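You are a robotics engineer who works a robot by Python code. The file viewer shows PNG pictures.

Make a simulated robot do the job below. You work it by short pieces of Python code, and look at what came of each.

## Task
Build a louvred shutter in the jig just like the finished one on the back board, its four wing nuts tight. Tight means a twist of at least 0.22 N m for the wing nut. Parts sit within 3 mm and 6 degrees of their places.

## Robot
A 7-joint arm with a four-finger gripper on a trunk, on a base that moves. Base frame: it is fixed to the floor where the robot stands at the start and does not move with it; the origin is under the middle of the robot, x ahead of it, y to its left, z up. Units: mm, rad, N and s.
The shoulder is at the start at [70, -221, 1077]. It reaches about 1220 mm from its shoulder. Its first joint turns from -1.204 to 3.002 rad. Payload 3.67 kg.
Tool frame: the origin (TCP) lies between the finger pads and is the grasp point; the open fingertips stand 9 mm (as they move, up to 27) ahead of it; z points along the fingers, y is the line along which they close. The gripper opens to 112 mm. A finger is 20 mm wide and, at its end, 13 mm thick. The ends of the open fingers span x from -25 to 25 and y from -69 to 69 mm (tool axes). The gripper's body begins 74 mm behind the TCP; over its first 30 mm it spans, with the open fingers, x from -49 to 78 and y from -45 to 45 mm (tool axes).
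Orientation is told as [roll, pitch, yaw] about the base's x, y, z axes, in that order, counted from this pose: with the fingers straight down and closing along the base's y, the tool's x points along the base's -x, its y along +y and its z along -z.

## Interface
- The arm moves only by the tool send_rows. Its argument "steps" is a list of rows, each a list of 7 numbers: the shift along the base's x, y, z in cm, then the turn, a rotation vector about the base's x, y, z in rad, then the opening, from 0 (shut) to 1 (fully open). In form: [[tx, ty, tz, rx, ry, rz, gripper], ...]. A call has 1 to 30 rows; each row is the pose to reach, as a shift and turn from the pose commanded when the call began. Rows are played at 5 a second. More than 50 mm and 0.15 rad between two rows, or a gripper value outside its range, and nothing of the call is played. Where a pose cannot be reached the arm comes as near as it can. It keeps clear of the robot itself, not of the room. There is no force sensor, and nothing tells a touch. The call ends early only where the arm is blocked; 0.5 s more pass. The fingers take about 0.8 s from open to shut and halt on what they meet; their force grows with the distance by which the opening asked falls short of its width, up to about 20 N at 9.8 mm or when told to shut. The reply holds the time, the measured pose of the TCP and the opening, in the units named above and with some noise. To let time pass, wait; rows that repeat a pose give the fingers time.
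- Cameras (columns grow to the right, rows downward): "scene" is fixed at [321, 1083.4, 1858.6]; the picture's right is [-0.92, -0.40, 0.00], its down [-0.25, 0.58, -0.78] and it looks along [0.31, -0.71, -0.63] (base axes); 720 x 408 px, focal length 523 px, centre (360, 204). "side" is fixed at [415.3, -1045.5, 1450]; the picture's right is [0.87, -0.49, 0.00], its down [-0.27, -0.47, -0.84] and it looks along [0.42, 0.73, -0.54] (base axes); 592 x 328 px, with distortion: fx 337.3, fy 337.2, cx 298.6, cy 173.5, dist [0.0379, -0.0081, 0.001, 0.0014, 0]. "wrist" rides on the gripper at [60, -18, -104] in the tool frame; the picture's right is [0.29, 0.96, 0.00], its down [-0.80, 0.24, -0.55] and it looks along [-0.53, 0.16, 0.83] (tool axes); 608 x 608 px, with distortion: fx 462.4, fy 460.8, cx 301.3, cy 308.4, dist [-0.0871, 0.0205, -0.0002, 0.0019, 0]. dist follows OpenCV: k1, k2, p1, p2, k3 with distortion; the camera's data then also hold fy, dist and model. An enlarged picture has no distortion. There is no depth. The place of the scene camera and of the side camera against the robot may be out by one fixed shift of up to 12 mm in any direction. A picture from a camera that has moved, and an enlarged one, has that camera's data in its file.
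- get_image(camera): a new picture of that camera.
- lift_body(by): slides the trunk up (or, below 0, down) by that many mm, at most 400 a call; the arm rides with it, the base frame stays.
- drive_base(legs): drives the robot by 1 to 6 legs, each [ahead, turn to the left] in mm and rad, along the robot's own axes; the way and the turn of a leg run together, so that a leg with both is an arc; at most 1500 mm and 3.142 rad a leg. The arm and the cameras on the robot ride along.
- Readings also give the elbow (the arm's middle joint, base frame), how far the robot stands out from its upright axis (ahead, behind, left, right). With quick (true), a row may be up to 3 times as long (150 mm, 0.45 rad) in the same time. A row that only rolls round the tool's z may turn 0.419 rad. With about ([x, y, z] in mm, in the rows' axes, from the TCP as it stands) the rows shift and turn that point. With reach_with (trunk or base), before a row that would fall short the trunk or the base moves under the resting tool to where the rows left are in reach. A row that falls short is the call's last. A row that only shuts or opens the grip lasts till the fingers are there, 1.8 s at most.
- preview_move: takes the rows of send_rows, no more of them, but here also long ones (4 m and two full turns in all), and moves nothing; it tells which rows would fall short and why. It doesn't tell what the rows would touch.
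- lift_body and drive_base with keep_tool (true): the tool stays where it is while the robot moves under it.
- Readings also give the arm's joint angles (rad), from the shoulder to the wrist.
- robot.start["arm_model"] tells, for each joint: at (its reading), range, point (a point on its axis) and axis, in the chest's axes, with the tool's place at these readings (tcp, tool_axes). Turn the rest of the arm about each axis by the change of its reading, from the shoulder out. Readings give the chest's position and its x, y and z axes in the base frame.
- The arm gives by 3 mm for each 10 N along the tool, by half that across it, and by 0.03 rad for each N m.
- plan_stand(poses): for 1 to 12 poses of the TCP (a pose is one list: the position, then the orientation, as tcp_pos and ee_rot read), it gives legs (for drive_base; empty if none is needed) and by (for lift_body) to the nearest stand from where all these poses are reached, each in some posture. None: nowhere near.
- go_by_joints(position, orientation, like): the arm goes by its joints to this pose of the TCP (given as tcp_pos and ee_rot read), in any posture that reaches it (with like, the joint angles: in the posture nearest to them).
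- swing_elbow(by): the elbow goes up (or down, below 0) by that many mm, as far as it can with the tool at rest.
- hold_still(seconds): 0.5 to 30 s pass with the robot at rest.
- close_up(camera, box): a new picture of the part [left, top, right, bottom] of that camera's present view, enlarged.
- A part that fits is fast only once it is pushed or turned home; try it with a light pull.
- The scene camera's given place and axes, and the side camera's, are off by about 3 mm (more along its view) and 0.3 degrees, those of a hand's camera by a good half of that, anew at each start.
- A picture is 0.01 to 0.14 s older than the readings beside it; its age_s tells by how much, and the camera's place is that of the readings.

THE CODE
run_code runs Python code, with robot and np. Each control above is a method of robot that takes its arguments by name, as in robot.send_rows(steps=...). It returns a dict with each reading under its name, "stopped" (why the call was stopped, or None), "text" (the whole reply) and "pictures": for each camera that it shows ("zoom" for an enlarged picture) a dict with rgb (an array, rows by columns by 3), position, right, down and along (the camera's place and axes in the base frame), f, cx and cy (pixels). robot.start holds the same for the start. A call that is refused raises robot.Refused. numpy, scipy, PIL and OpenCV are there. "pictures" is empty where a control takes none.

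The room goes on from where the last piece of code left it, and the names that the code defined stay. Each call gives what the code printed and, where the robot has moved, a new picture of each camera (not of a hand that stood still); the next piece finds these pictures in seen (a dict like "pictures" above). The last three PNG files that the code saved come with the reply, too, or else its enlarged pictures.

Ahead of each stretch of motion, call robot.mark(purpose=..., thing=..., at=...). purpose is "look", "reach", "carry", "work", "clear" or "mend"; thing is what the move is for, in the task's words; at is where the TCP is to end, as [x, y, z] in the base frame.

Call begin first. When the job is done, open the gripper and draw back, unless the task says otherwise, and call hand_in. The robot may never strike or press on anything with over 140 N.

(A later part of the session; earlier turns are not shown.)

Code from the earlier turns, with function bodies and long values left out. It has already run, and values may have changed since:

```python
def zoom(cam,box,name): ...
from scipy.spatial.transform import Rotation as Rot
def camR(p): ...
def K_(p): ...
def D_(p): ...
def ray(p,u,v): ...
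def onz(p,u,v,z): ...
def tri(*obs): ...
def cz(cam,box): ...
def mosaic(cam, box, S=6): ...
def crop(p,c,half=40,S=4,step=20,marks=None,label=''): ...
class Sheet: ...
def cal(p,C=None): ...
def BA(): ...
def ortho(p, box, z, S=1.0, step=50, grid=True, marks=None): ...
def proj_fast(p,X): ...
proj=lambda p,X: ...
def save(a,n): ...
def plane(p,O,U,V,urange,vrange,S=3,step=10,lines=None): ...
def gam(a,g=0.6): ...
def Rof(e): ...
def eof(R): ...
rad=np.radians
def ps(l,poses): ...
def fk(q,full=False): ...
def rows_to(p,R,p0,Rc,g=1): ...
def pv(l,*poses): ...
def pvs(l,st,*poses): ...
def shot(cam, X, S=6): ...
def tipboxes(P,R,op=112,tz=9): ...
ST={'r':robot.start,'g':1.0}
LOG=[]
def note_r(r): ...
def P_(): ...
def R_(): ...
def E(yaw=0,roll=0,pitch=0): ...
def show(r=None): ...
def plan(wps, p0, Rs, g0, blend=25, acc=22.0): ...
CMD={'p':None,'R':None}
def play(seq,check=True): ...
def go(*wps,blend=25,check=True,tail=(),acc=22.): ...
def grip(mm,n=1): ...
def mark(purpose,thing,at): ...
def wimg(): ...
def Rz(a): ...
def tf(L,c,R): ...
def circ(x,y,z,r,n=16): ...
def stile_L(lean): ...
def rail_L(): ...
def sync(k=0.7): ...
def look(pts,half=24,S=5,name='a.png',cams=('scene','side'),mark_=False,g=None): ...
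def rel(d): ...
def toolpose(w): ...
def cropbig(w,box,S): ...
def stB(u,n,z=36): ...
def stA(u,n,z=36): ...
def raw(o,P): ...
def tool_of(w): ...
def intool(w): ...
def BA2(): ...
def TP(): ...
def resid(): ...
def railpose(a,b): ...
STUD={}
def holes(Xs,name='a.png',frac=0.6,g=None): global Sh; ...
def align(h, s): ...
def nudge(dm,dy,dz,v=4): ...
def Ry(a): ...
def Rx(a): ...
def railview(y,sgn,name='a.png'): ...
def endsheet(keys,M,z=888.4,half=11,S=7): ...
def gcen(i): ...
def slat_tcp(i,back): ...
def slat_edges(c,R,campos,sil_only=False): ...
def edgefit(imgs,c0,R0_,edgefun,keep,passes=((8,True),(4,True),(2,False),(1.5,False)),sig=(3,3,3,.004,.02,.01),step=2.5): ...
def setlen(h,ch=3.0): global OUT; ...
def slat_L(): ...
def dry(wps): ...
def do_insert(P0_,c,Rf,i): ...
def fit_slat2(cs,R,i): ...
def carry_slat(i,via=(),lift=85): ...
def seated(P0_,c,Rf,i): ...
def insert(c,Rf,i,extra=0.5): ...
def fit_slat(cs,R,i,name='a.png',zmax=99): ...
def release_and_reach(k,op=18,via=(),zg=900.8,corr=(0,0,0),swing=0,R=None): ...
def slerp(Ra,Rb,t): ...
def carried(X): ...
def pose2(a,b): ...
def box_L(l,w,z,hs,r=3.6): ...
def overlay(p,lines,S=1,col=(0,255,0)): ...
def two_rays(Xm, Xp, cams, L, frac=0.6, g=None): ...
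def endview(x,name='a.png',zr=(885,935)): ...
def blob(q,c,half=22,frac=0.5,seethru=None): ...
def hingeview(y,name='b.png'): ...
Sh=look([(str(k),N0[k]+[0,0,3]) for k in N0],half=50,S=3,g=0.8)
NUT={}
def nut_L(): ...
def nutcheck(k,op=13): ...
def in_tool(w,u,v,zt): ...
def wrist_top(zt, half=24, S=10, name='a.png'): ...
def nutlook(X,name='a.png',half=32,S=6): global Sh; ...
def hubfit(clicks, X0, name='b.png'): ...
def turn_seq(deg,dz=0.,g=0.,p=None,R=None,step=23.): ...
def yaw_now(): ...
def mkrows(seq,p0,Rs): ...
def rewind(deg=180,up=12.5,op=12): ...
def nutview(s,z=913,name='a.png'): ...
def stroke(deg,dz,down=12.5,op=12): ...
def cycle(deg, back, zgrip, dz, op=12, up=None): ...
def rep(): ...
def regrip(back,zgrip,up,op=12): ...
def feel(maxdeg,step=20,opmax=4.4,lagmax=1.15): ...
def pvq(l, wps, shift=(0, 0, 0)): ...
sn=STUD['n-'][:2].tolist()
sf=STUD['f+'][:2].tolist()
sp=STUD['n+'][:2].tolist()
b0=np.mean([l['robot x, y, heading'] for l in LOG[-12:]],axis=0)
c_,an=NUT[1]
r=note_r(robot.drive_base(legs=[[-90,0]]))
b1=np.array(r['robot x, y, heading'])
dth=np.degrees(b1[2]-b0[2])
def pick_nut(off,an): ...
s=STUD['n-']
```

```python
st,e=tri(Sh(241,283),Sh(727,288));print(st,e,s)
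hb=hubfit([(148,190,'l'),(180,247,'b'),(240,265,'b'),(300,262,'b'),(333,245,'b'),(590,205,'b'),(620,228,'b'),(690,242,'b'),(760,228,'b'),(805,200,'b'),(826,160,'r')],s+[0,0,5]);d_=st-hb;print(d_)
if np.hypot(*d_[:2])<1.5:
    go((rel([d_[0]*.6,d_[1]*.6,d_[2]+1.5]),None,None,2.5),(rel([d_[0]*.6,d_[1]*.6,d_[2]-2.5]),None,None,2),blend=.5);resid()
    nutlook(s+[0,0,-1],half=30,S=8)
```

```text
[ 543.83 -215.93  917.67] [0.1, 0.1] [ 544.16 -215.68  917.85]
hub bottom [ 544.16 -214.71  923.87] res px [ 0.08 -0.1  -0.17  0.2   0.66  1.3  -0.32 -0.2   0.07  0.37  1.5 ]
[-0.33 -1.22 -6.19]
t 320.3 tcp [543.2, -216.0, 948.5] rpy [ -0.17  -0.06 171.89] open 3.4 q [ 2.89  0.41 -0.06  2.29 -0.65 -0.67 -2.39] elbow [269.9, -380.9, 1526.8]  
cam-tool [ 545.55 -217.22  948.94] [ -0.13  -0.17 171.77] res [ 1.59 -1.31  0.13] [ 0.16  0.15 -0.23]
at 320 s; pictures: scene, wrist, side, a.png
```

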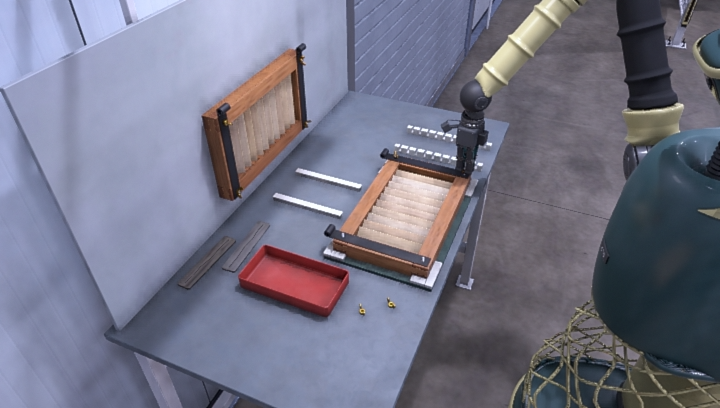

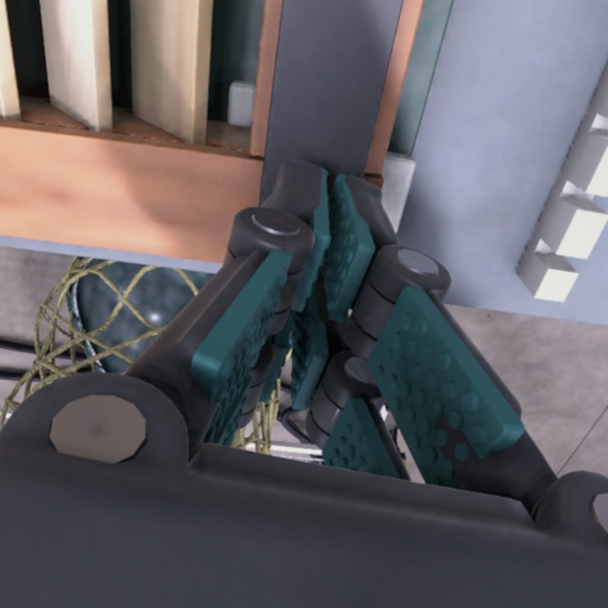

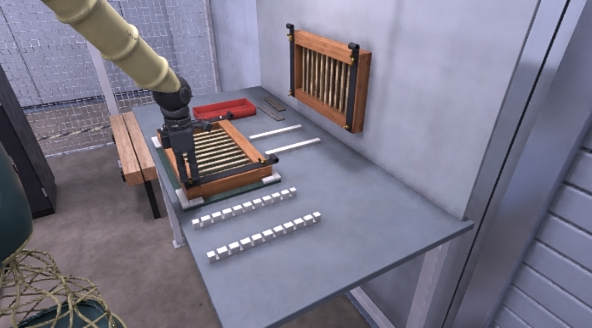

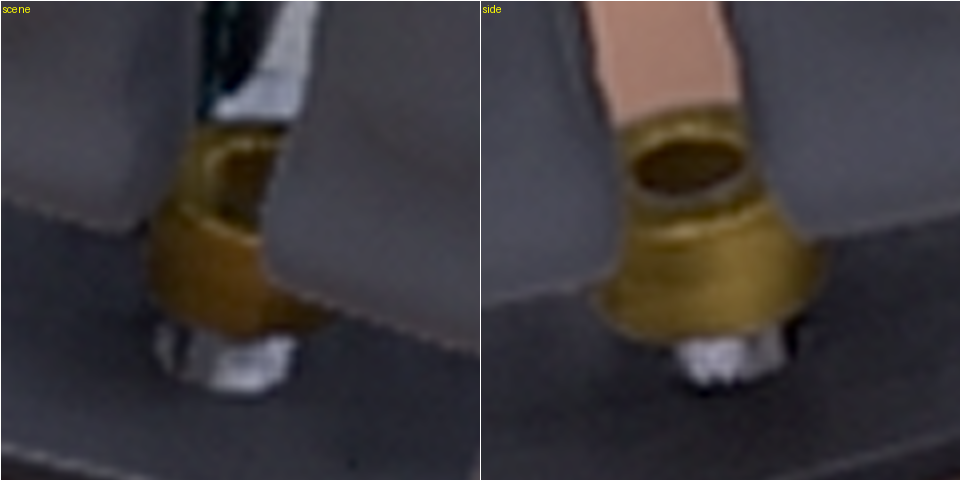

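```python
hb0=hubfit([(148,270,'l'),(180,322,'b'),(240,338,'b'),(300,332,'b'),(597,300,'b'),(630,331,'b'),(700,345,'b'),(770,328,'b'),(828,265,'r')],s+[0,0,-4])
mark('work','wing nut',[s[0],s[1],944])
play(turn_seq(-360,-1.5));rep()
nutlook(s+[0,0,-1],half=30,S=8)
```

```text
hub bottom [ 543.47 -215.58  913.47] res px [-0.02  0.26 -0.13 -0.18  1.49 -0.16  0.11  0.22  1.16]
t 324.2 yaw 172.0 lag -0.11 open 3.4 res [0.13 0.11 0.29] q7 2.68 elbow [270.0, -49.8, 1531.4]
at 324 s; pictures: scene, wrist, side, a.png
```

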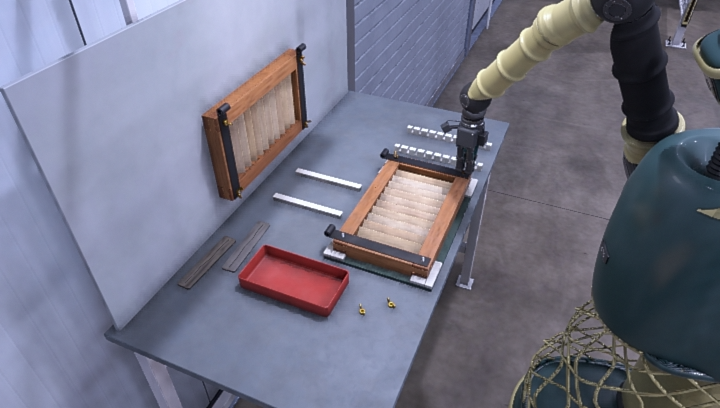

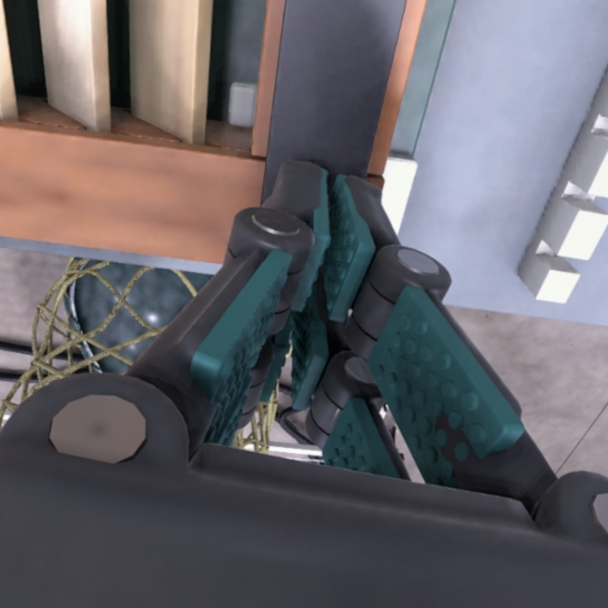

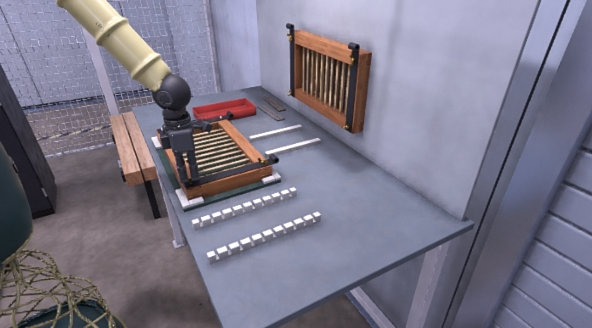

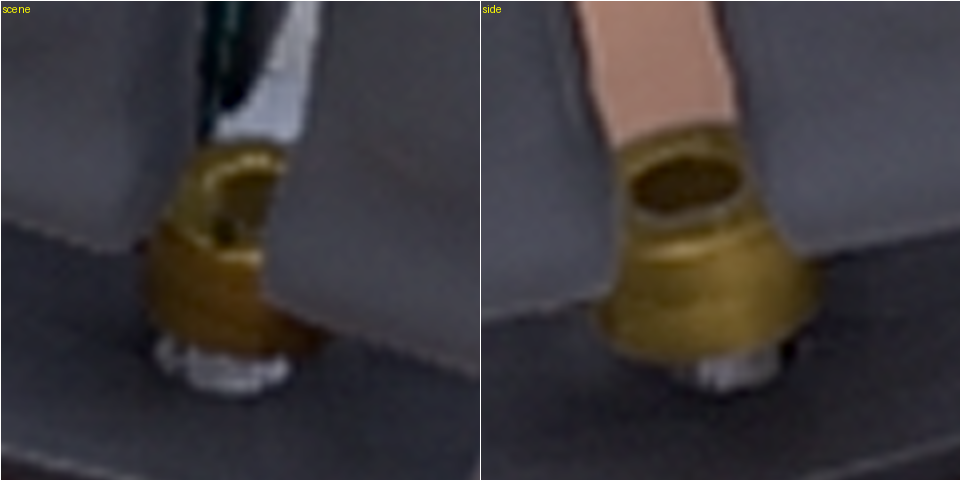

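```python
z=CMD['p'][2]
for k in range(3):
    cycle(360,360,z-0.1,1.0,up=z+11.5);z=CMD['p'][2]
    assert 2<ST['r']['opening']<4.2
    if k==0: nutlook(s+[0,0,-1],half=30,S=6,name='b.png')
nutlook(s+[0,0,-4],half=30,S=8)
```

```text
t 333.6 yaw 172.0 lag 0.00 open 3.2 res [-0.47  0.41  1.29] q7 2.71 elbow [270.2, -66.6, 1535.4]
t 343.0 yaw 172.0 lag -0.46 open 3.2 res [-1.37  0.51  0.99] q7 2.76 elbow [269.3, -76.9, 1539.7]
t 352.3 yaw 172.0 lag -0.46 open 3.2 res [-0.57  0.51  1.39] q7 2.76 elbow [268.4, -75.9, 1538.2]
at 352 s; pictures: scene, wrist, side, b.png, a.png
```

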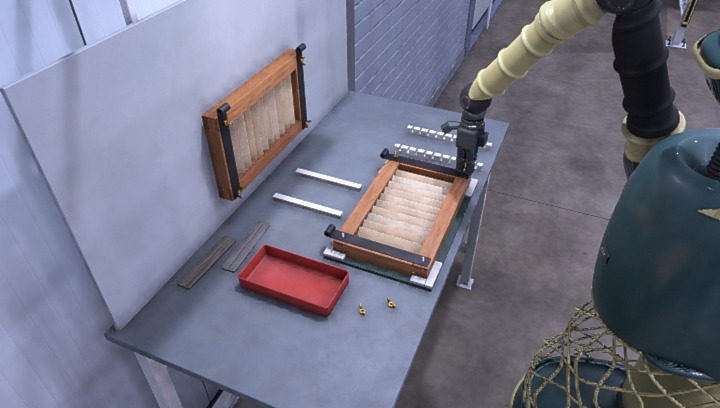

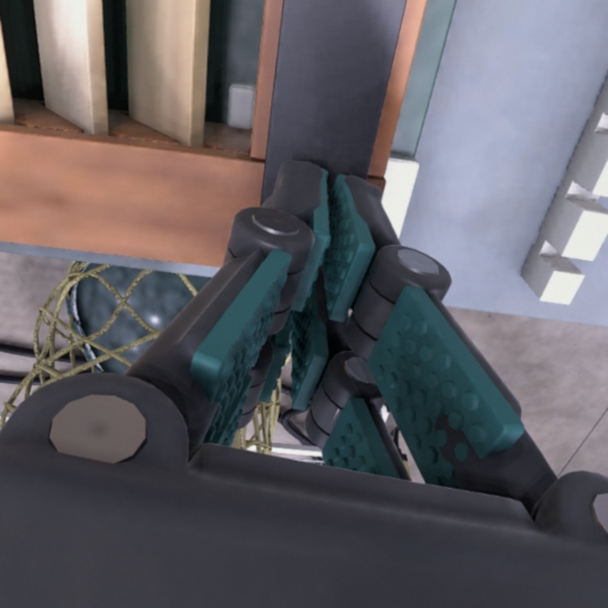

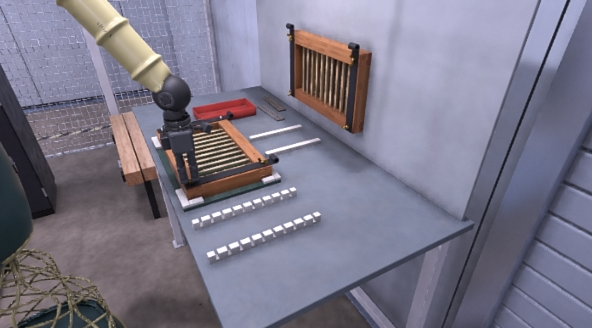

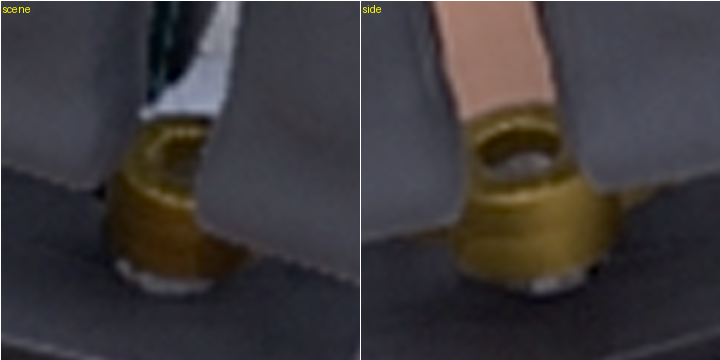

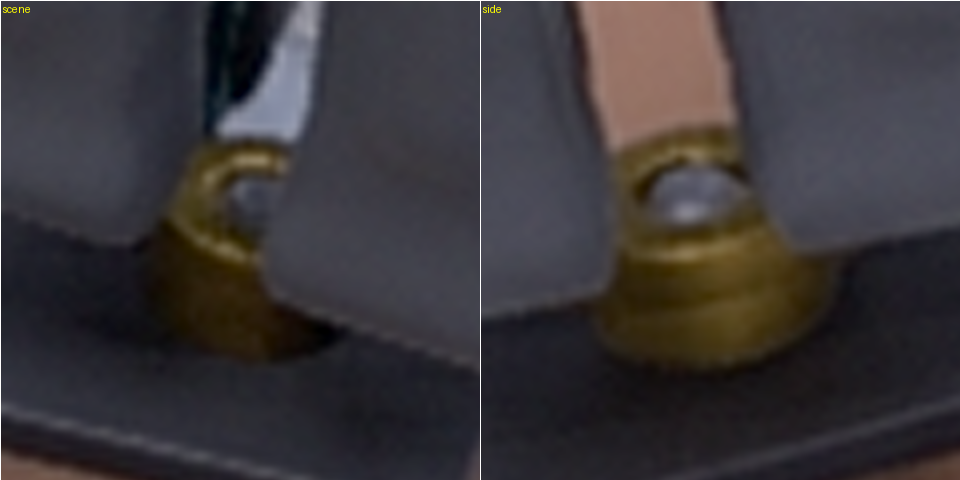

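```python
hb=hubfit([(146,290,'l'),(190,346,'b'),(250,360,'b'),(310,351,'b'),(597,320,'b'),(640,357,'b'),(705,370,'b'),(775,353,'b'),(836,285,'r')],s+[0,0,-9])
cycle(360,360,z-0.1,0.8,up=z+11.5);z=CMD['p'][2]
assert ST['r']['opening']<4.4
regrip(360,z,z+11.5)
play(turn_seq(-110,-0.2));lag,op=rep()
print(op>4.4 or feel(250,22))
nutlook(s+[0,0,-3],half=40,S=5)
```

```text
hub bottom [ 543.4  -215.31  908.92] res px [-0.19 -0.04 -0.09  0.14  1.91 -0.32  0.18  0.31  1.58]
t 361.6 yaw 172.0 lag -0.17 open 3.3 res [0.83 0.31 0.89] q7 2.76 elbow [270.4, -73.6, 1537.9]
t 367.6 yaw 172.0 lag 0.12 open 3.3 res [-1.37  1.21  2.19] q7 -1.90 elbow [311.4, -601.8, 1325.2]
t 369.1 yaw 62.0 lag 0.34 open 3.3 res [0.63 1.31 0.89] q7 -0.11 elbow [290.7, -530.2, 1428.9]
t 369.7 yaw 40.0 lag 0.39 open 3.3 res [0.83 1.11 0.79] q7 0.21 elbow [285.1, -499.1, 1458.7]
t 370.4 yaw 18.0 lag 0.45 open 3.3 res [1.03 0.91 0.79] q7 0.53 elbow [278.1, -465.1, 1480.4]
t 371.0 yaw -4.0 lag 0.50 open 3.3 res [0.83 0.71 2.19] q7 0.81 elbow [275.1, -428.7, 1504.8]
t 371.5 yaw -26.0 lag 0.62 open 3.9 res [0.83 0.51 2.09] q7 1.09 elbow [272.6, -387.9, 1527.7]
t 372.1 yaw -48.0 lag 0.85 open 11.4 res [-0.47 -0.69  1.69] q7 1.35 elbow [268.4, -350.0, 1540.8]
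True
at 372 s; pictures: scene, wrist, side, a.png
```

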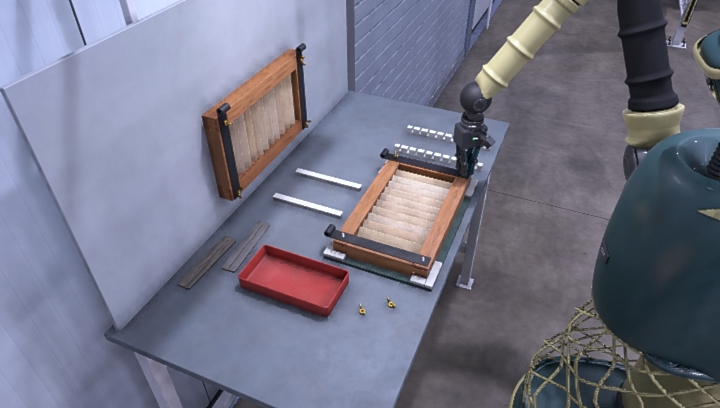

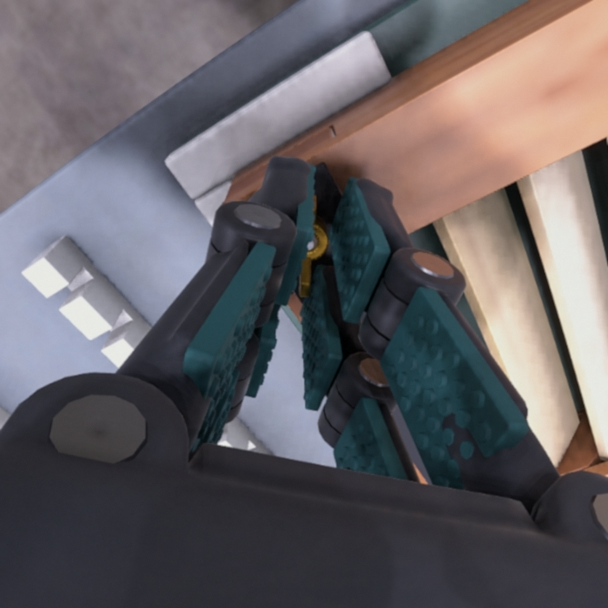

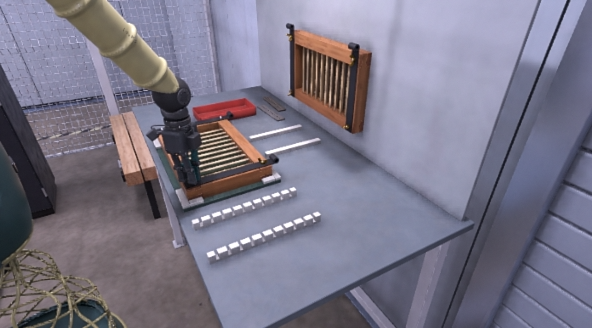

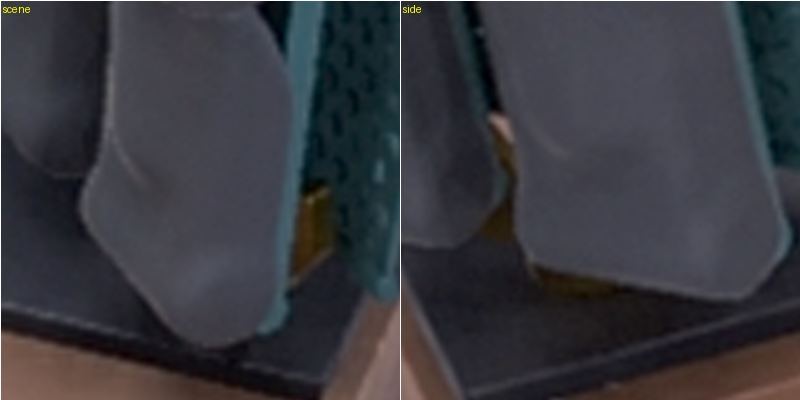

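```python
mark('clear','wing nut',rel([0,0,35]));grip(17)
c_,an=NUT[3]
mark('reach','wing nut',[c_[0],c_[1],884.3])
go((rel([0,0,40]),None,17,18),([600,60,985],E(45),14),([c_[0],c_[1],968],E(an),13),([c_[0],c_[1],903],None,13,20),blend=22)
resid()
wrist_top([903-856.8,903-865.7],S=10)
Sh=look([('n-',STUD['n-']),('f-',STUD['f-']),('f+',STUD['f+']),('n+',STUD['n+'])],half=40,S=3,name='b.png',mark_=True,g=0.8)
```

```text
t 372.9 tcp [544.0, -215.8, 943.6] rpy [  0.06  -0.34 -48.07] open 16.8 q [ 2.88  0.34 -0.1   2.29 -0.55 -0.61  1.36] elbow [271.7, -347.3, 1540.1]  
t 379.9 tcp [637.5, 351.2, 904.0] rpy [  0.     0.   133.38] open 13.6 q [ 2.05  0.04  1.    1.43 -0.97 -1.16 -0.94] elbow [520.9, -85.2, 1295.4]  
cam-tool [638.27 348.76 904.85] [  0.01  -0.05 133.35] res [ 0.88 -0.42  1.85] [ 0.03  0.04 -0.26]
at 380 s; pictures: scene, wrist, side, a.png, b.png
```

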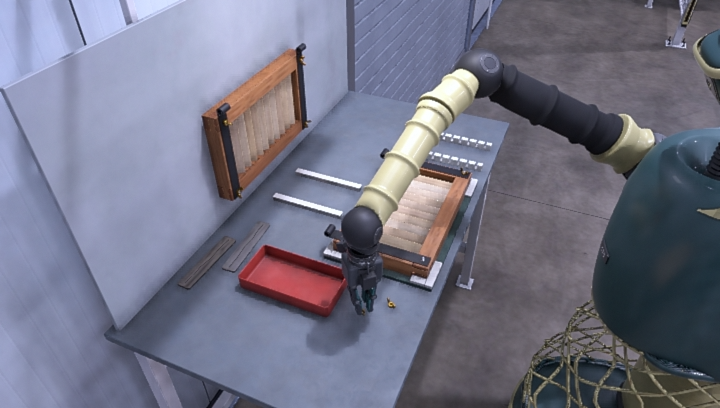

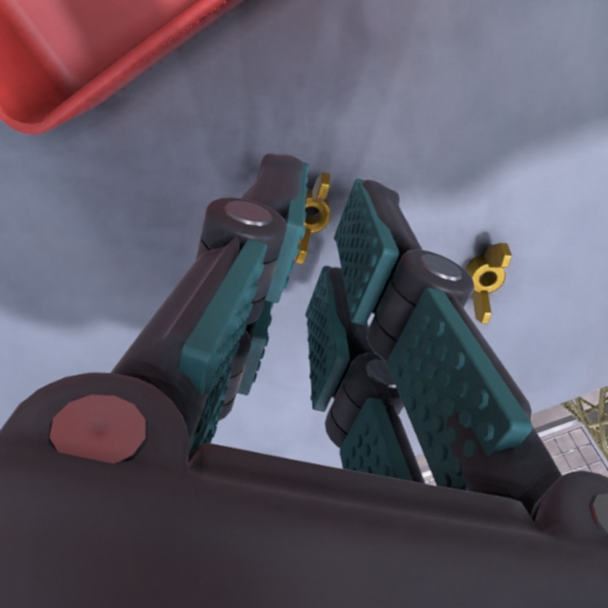

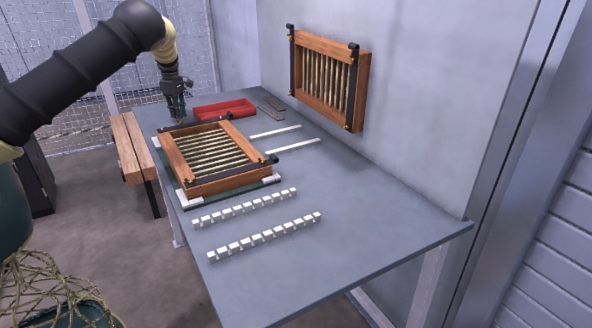

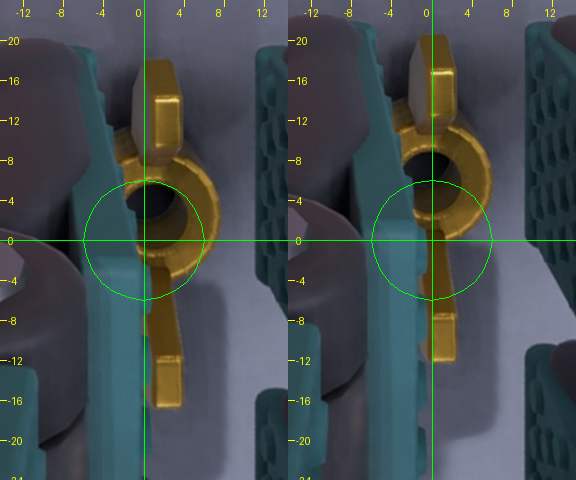

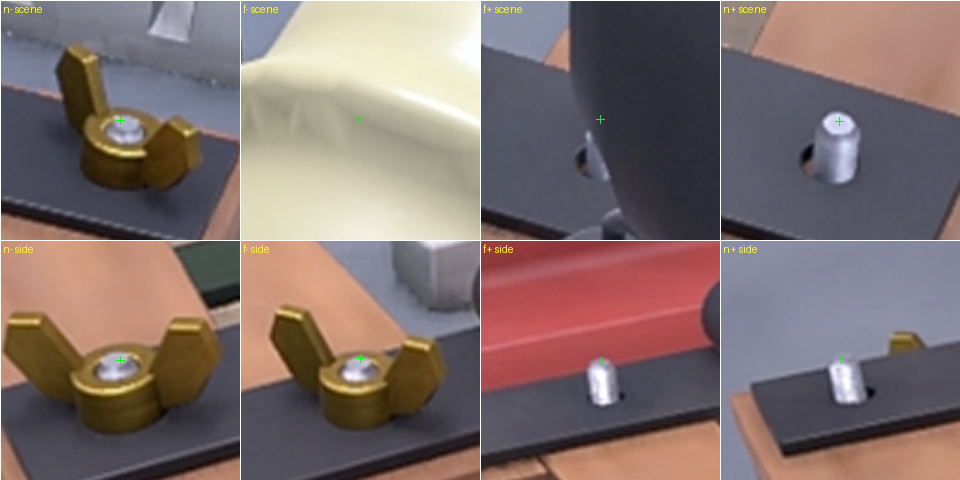

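```python
def pick_nut(off,an,z=884.2):
    pn=CMD['p']+CMD['R']@[off[0],off[1],46.]
    go(([pn[0],pn[1],895],E(an),None,8),([pn[0],pn[1],z],None,None,8),blend=3,tail=[0])
pick_nut((1.6,1.3),an,883.6)
s=STUD['f+']
mark('carry','wing nut',[s[0],s[1],951])
go((rel([0,0,78]),None,None,28),([s[0],s[1],978],E(195)),([s[0],s[1],957],None,None,12),blend=25)
resid()
nutlook(s+[0,0,3],half=26,S=9)
```

```text
t 381.3 tcp [637.0, 347.1, 884.6] rpy [  0.11   0.06 133.84] open 3.2 q [ 2.03  0.03  0.99  1.44 -0.98 -1.14 -0.95] elbow [527.4, -84.9, 1288.1]  
t 384.7 tcp [764.7, 181.7, 959.4] rpy [   0.     -0.23 -165.18] open 3.2 q [ 1.99  0.35  1.12  1.41 -1.12 -1.36 -2.22] elbow [557.6, -241.1, 1265.2]  
cam-tool [766.84 182.1  959.13] [  -0.06   -0.25 -165.12] res [1.85 0.76 2.13] [-0.    0.25 -0.12]
at 385 s; pictures: scene, wrist, side, a.png
```

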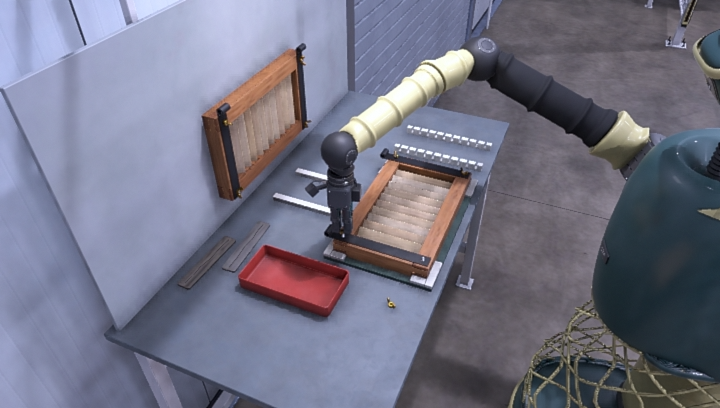

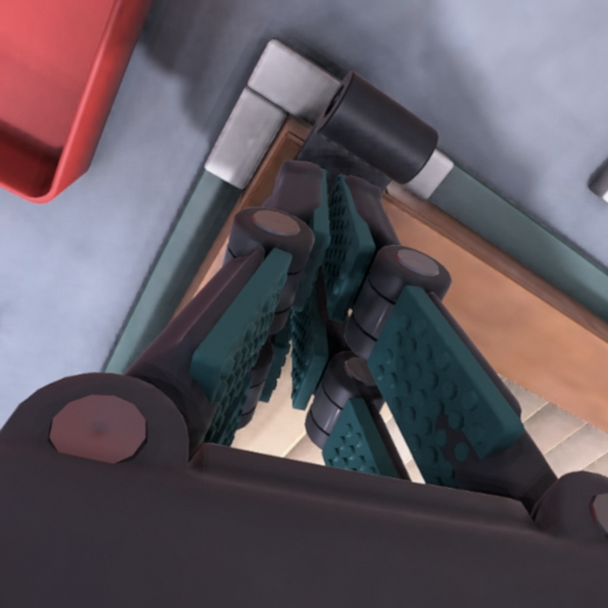

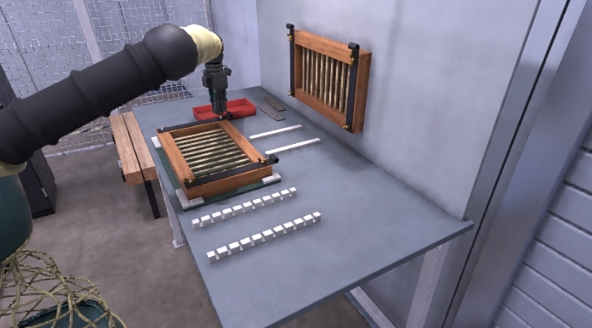

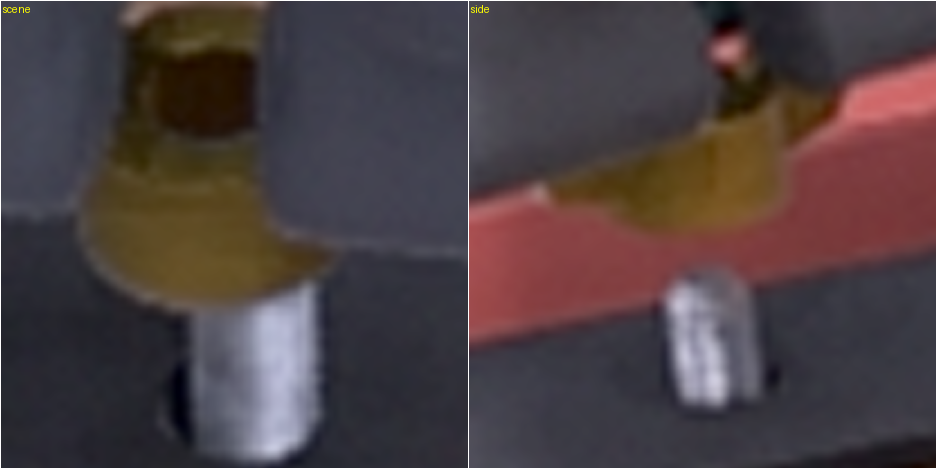

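```python
print(proj(Sh(254,300)[0],s),Sh(254,295)[1:],proj(Sh(708,275)[0],s),Sh(708,275)[1:])
hb=hubfit([(79,222,'l'),(110,278,'b'),(160,303,'b'),(210,308,'b'),(270,296,'b'),(325,267,'b'),(640,228,'b'),(695,235,'b'),(750,226,'b'),(789,175,'r')],s+[0,0,5]);d_=s-hb;print(d_)
go((rel([d_[0]*.75,d_[1]*.75,d_[2]+2.8]),None,None,2.5));resid()
nutlook(s+[0,0,1],half=26,S=9)
```

```text
[[364.13 214.75]] (366.22222222222223, 216.77777777777777) [[298.44 172.3 ]] (298.6666666666667, 172.55555555555554)
hub bottom [765.65 182.98 922.28] res px [-0.36 -0.05 -0.07 -0.1   0.03  1.23 -0.39 -0.24 -0.07  0.98]
[-0.66 -1.64 -4.5 ]
t 385.6 tcp [764.2, 180.2, 956.6] rpy [   0.     -0.23 -165.18] open 3.2 q [ 1.99  0.35  1.12  1.42 -1.13 -1.36 -2.22] elbow [556.7, -243.9, 1263.9]  
cam-tool [766.22 179.98 956.7 ] [  -0.05   -0.31 -165.15] res [ 1.72 -0.13  1.4 ] [-0.03  0.31 -0.15]
at 386 s; pictures: scene, wrist, side, a.png
```

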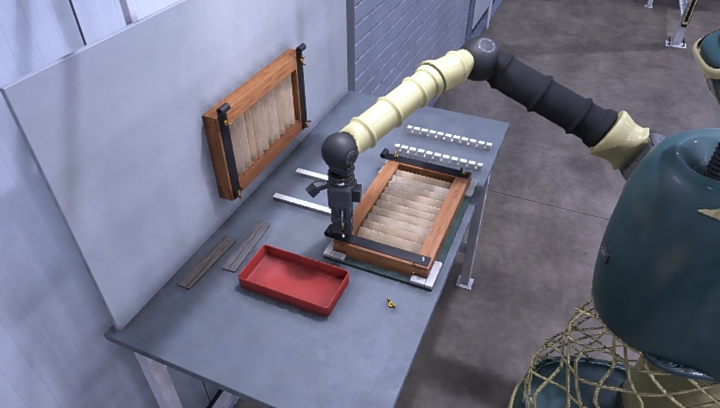

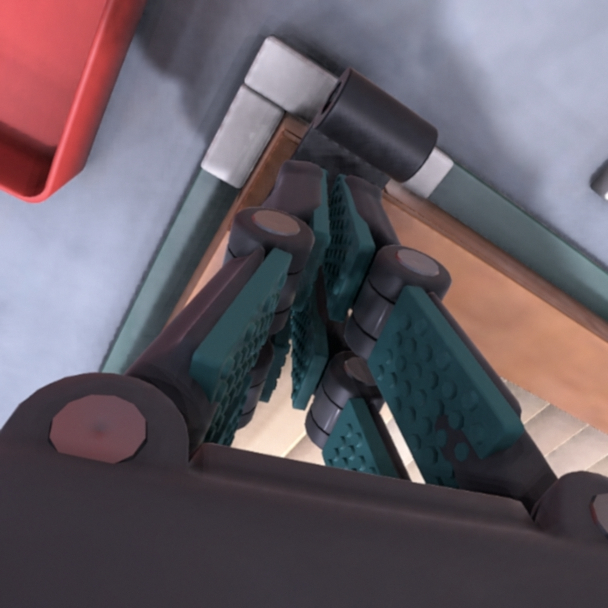

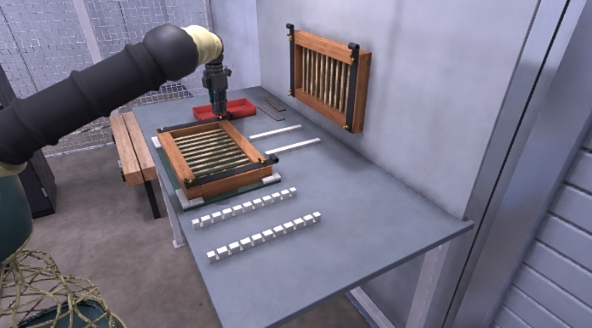

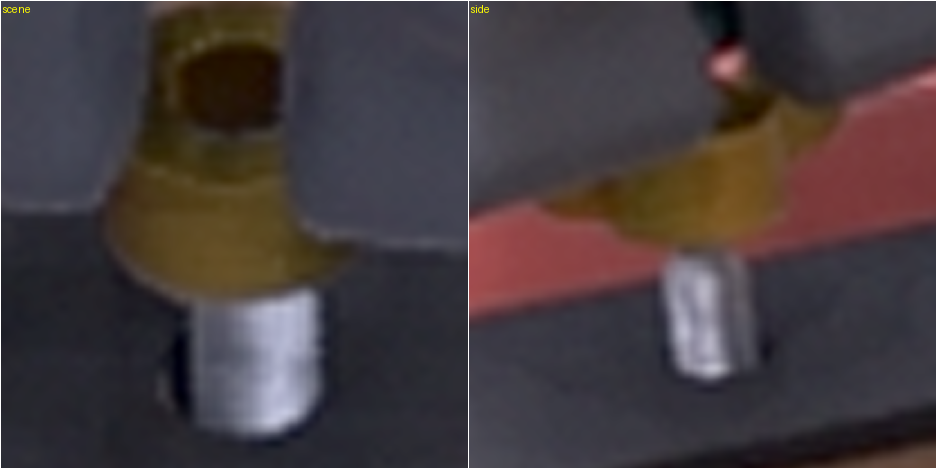

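```python
def studaxis(a,b):
    # a,b: a point on the stud's centre line in each picture; the axis is upright
    A=[];B=[]
    for o in(Sh(*a),Sh(*b)):
        p,d=ray(*o);n=np.array([-d[1],d[0]]);A.append(n);B.append(n@p[:2])
    return np.r_[np.linalg.solve(A,B),917.8]
st=studaxis((256,360),(710,300));print(st,s)
hb=hubfit([(104,215,'l'),(135,272,'b'),(180,297,'b'),(235,304,'b'),(295,292,'b'),(345,264,'b'),(640,241,'b'),(695,248,'b'),(750,239,'b'),(787,185,'r')],s+[0,0,2]);d_=st-hb;print(d_)
if np.hypot(*d_[:2])<1.6:
    go((rel([d_[0]*.8,d_[1]*.8,-0.6]),None,None,1.5),(rel([d_[0]*.8,d_[1]*.8,d_[2]-3.3]),None,None,2),blend=.3);resid()
    nutlook(st+[0,0,-1],half=26,S=9)
```

```text
[764.53 180.34 917.8 ] [764.99 181.34 917.78]
hub bottom [765.   181.66 919.91] res px [-0.36 -0.17 -0.07 -0.04  0.09  0.91 -0.31 -0.19 -0.03  0.74]
[-0.46 -1.32 -2.11]
t 386.8 tcp [762.2, 180.9, 950.8] rpy [   0.     -0.23 -165.18] open 3.2 q [ 1.98  0.35  1.11  1.42 -1.13 -1.35 -2.22] elbow [556.3, -244.5, 1262.2]  
cam-tool [765.64 179.81 950.61] [   0.02   -0.2  -165.15] res [1.51 0.75 0.73] [-0.07  0.19 -0.15]
at 387 s; pictures: scene, wrist, side, a.png
```

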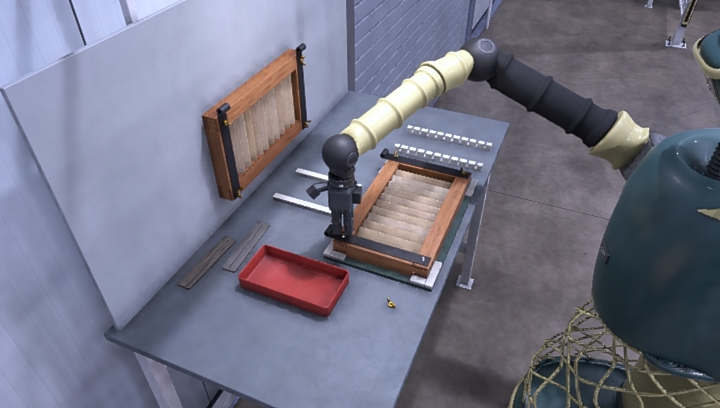

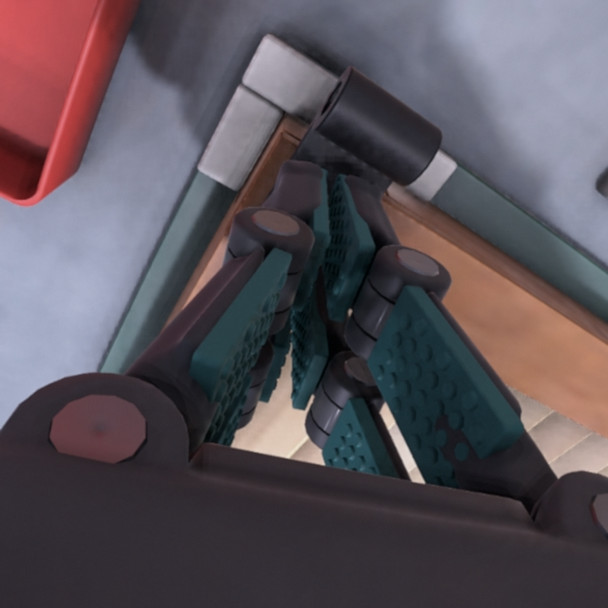

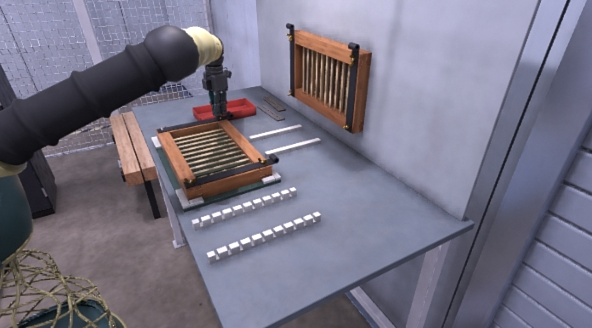

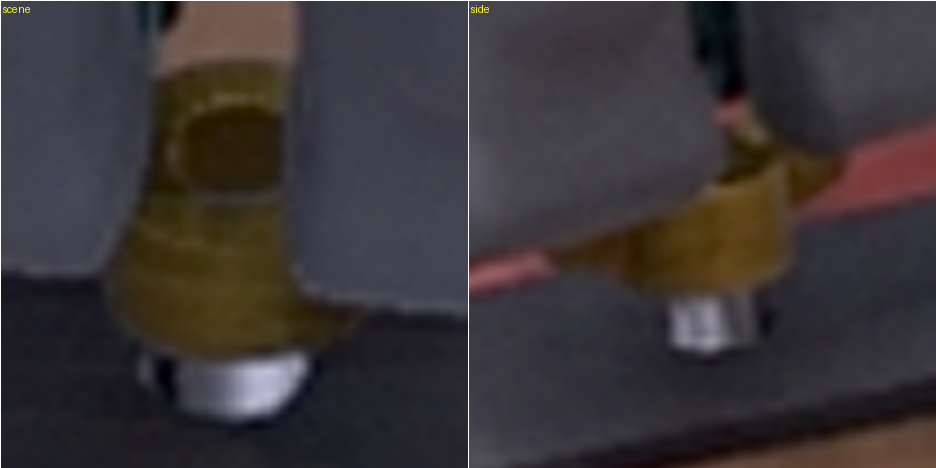

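```python
hb0=hubfit([(107,280,'l'),(140,332,'b'),(185,354,'b'),(240,361,'b'),(300,349,'b'),(350,322,'b'),(650,289,'b'),(705,296,'b'),(760,287,'b'),(793,235,'r')],st+[0,0,-4])
mark('work','wing nut',[st[0],st[1],946])
play(turn_seq(-345,-1.8));rep()
nutlook(st+[0,0,-1],half=26,S=7,name='b.png')
z=CMD['p'][2]
cycle(360,360,z-0.2,0.8,up=z+11.5);z=CMD['p'][2];print(z)
nutlook(st+[0,0,-2],half=26,S=9)
```

```text
hub bottom [764.39 180.83 914.43] res px [-0.42 -0.09 -0.19 -0.09  0.14  1.15 -0.54 -0.23  0.11  0.83]
t 390.3 yaw -150.0 lag -0.40 open 3.2 res [-1.72 -0.05  0.51] q7 3.02 elbow [384.8, 16.7, 1421.8]
t 399.6 yaw -150.0 lag -0.23 open 3.1 res [0.38 0.55 1.21] q7 3.01 elbow [386.1, 13.9, 1421.0]
947.0854406904967
at 400 s; pictures: scene, wrist, side, b.png, a.png
```

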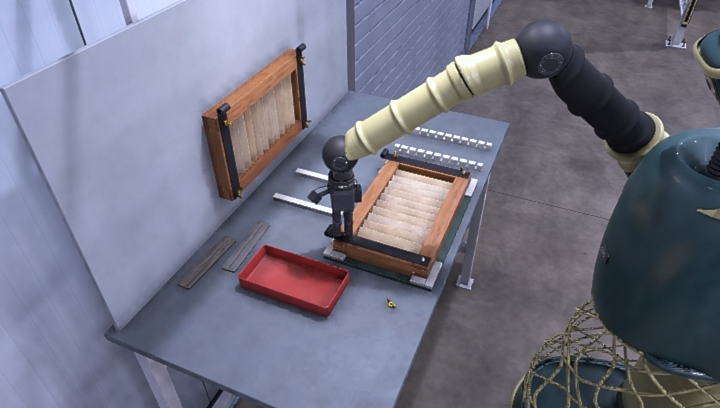

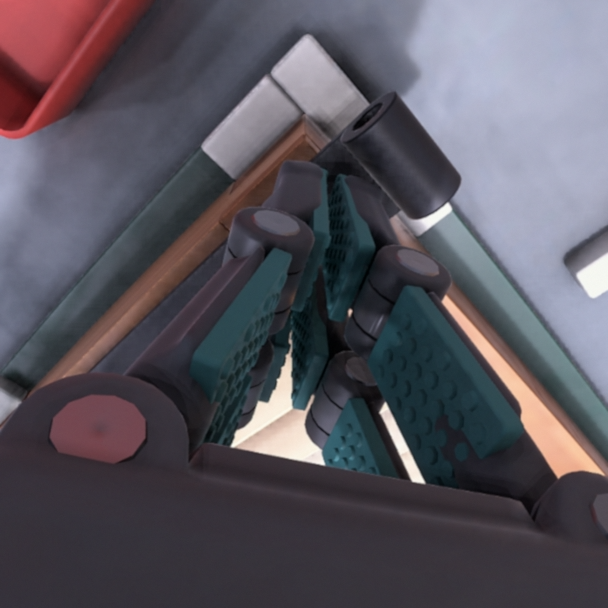

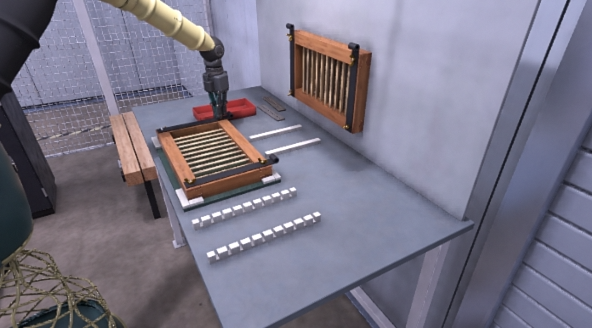

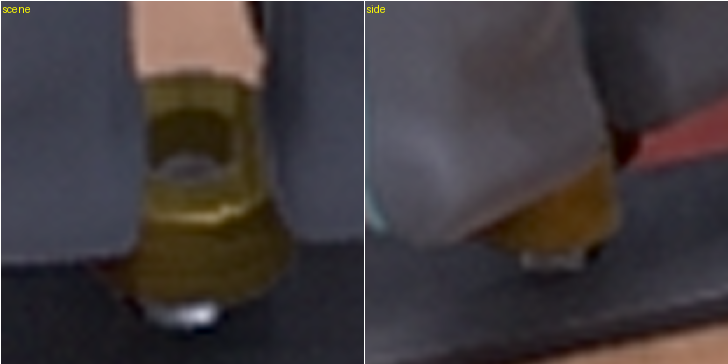

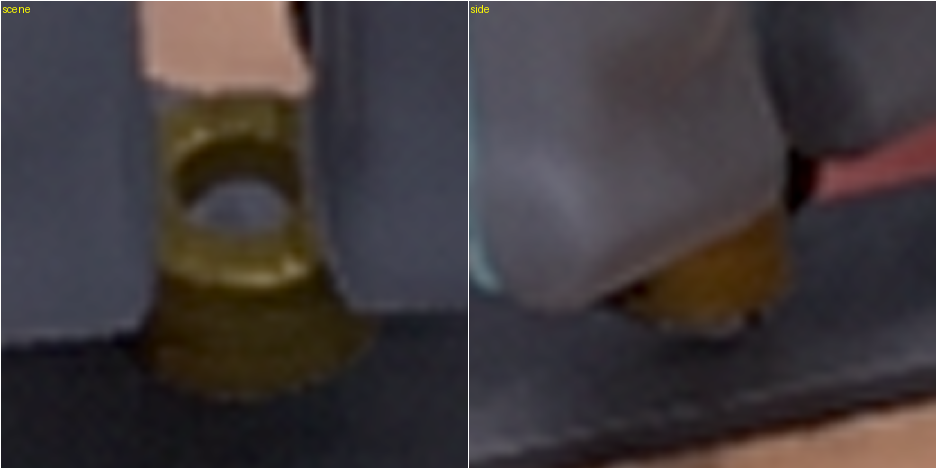

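```python
hb=hubfit([(160,378,'b'),(200,397,'b'),(245,402,'b'),(300,392,'b'),(345,368,'b'),(376,325,'r'),(660,319,'b'),(710,326,'b'),(760,315,'b'),(793,255,'r')],st+[0,0,-6])
left=(hb[2]-908.85)+1.6;print('turns to the stall',left)
cycle(350,360,946.8,0.3,up=957.5);left-=350/360;assert 2<ST['r']['opening']<4.2
cycle(360,360,946.4,0.1,up=957);left-=1;assert 2<ST['r']['opening']<4.2
print(left)
nutlook(st+[0,0,-4],half=26,S=9)
```

```text
hub bottom [763.94 180.8  910.85] res px [-0.    0.21  0.21  0.21  0.48  0.87 -1.06 -0.21  0.13  1.67]
turns to the stall 3.596979049940478
t 409.3 yaw -140.0 lag -0.26 open 3.3 res [0.28 0.65 0.2 ] q7 2.88 elbow [394.5, 3.6, 1424.0]
t 419.3 yaw -140.0 lag 0.03 open 3.1 res [-0.82  1.35  0.4 ] q7 2.91 elbow [391.9, -0.6, 1420.7]
1.6247568277182558
at 419 s; pictures: scene, wrist, side, a.png
```

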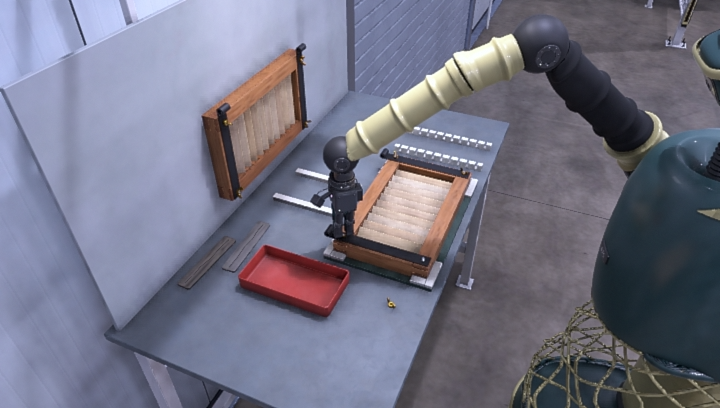

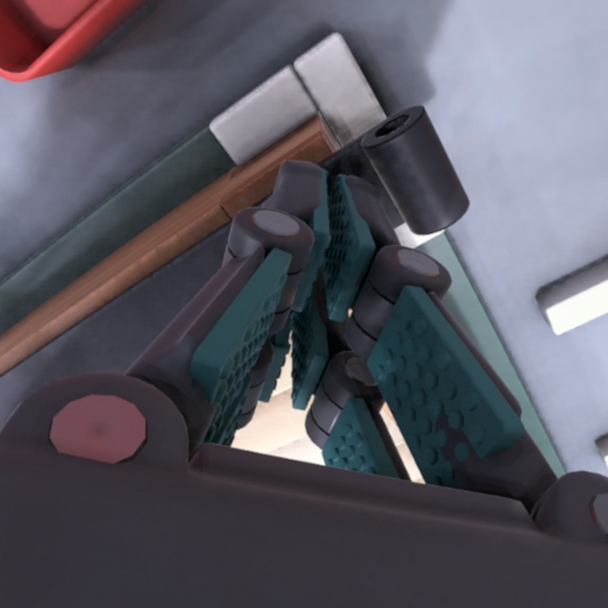

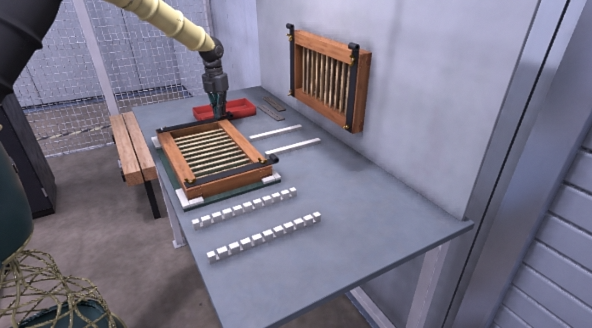

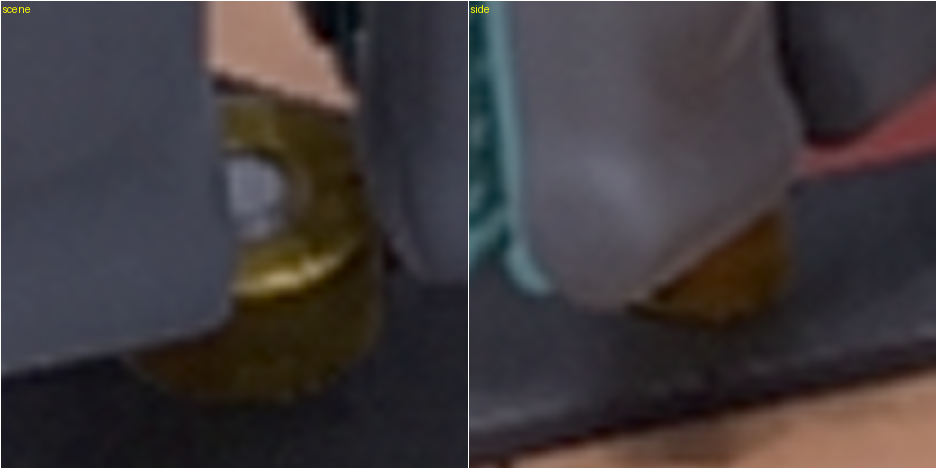

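```python
cycle(360,360,946.2,0.0,up=956.5);assert ST['r']['opening']<4.4
regrip(360,946.0,956.5)
play(turn_seq(-120,0));lag,op=rep()
print(op>4.4 or feel(235,20))
```

```text
t 428.7 yaw -140.0 lag 0.14 open 3.2 res [-0.92  0.25  0.7 ] q7 2.92 elbow [401.2, -13.8, 1423.5]
t 434.4 yaw -140.0 lag 0.14 open 3.2 res [-0.52  1.15 -0.2 ] q7 -2.64 elbow [562.9, -249.7, 1239.9]
t 436.2 yaw 100.0 lag 0.61 open 3.8 res [-0.42  1.65 -0.2 ] q7 -0.63 elbow [539.6, -222.8, 1305.9]
t 436.7 yaw 80.0 lag 0.73 open 3.8 res [-0.42  1.65 -0.2 ] q7 -0.30 elbow [532.1, -213.8, 1318.7]
t 437.3 yaw 60.0 lag 0.73 open 3.8 res [-0.22  1.55 -0.3 ] q7 0.02 elbow [524.7, -206.0, 1333.3]
t 437.9 yaw 40.0 lag 0.79 open 3.8 res [-0.12  1.45 -0.2 ] q7 0.34 elbow [514.7, -197.5, 1346.2]
t 438.5 yaw 20.0 lag 1.31 open 6.4 res [-0.22  1.35  0.  ] q7 0.64 elbow [508.7, -181.0, 1358.3]
True
at 439 s; pictures: scene, wrist, side
```

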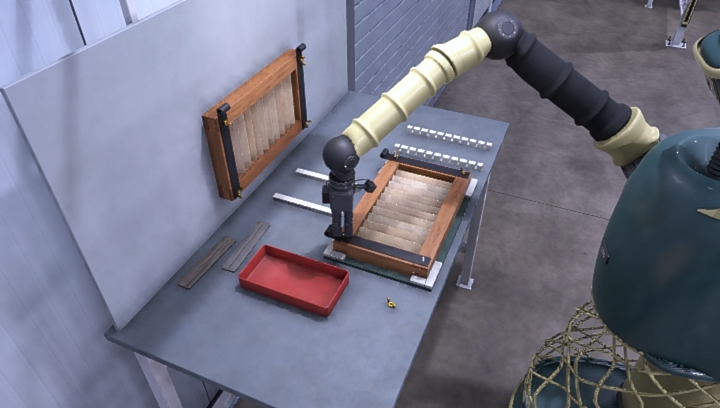

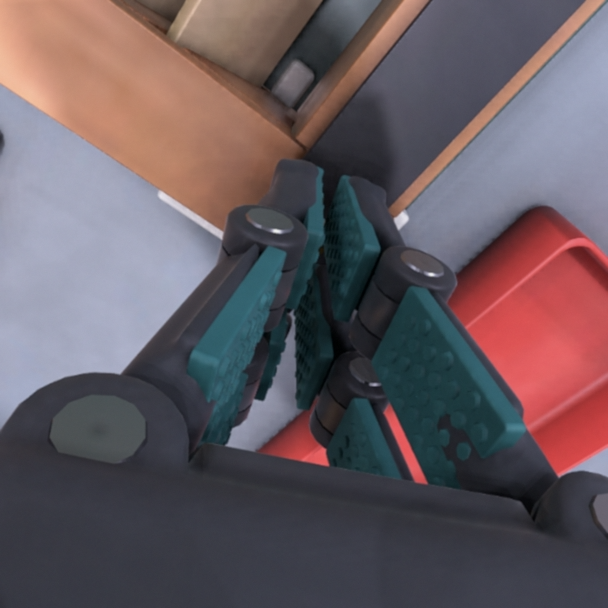

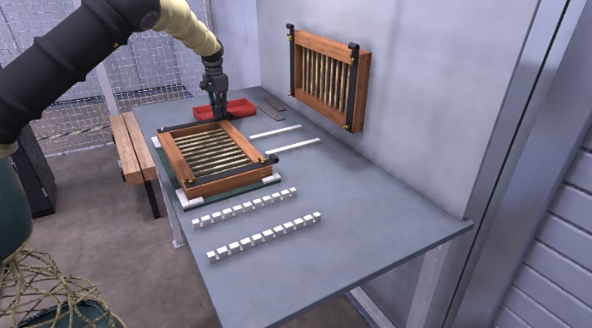

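```python
mark('clear','wing nut',rel([0,0,35]));grip(10)
c_,an=NUT[4]
mark('reach','wing nut',[c_[0],c_[1],884])
go((rel([0,0,38]),None,10.5,16),([c_[0],c_[1],975],E(an),14),([c_[0],c_[1],902.5],None,14,20),blend=20)
resid()
wrist_top([903.3-856.8,903.3-865.7],S=10)
Sh=look([('f+',STUD['f+']),('n+',STUD['n+'])],half=40,S=4,name='b.png',mark_=True,g=0.8)
```

```text
t 439.3 tcp [762.9, 178.4, 948.3] rpy [ 0.   -0.29 20.23] open 10.1 q [ 2.2   0.19  0.72  1.44 -0.76 -1.1   0.66] elbow [506.2, -181.3, 1362.8]  
t 444.4 tcp [581.3, 304.0, 906.3] rpy [  0.06  -0.29 146.22] open 13.6 q [ 2.02  0.16  1.12  1.66 -1.12 -1.19 -1.  ] elbow [541.7, -146.3, 1286.7]  
cam-tool [583.58 302.25 906.44] [ -0.04  -0.34 146.11] res [ 2.33 -0.25  3.94] [ 0.22  0.26 -0.15]
at 444 s; pictures: scene, wrist, side, a.png, b.png
```

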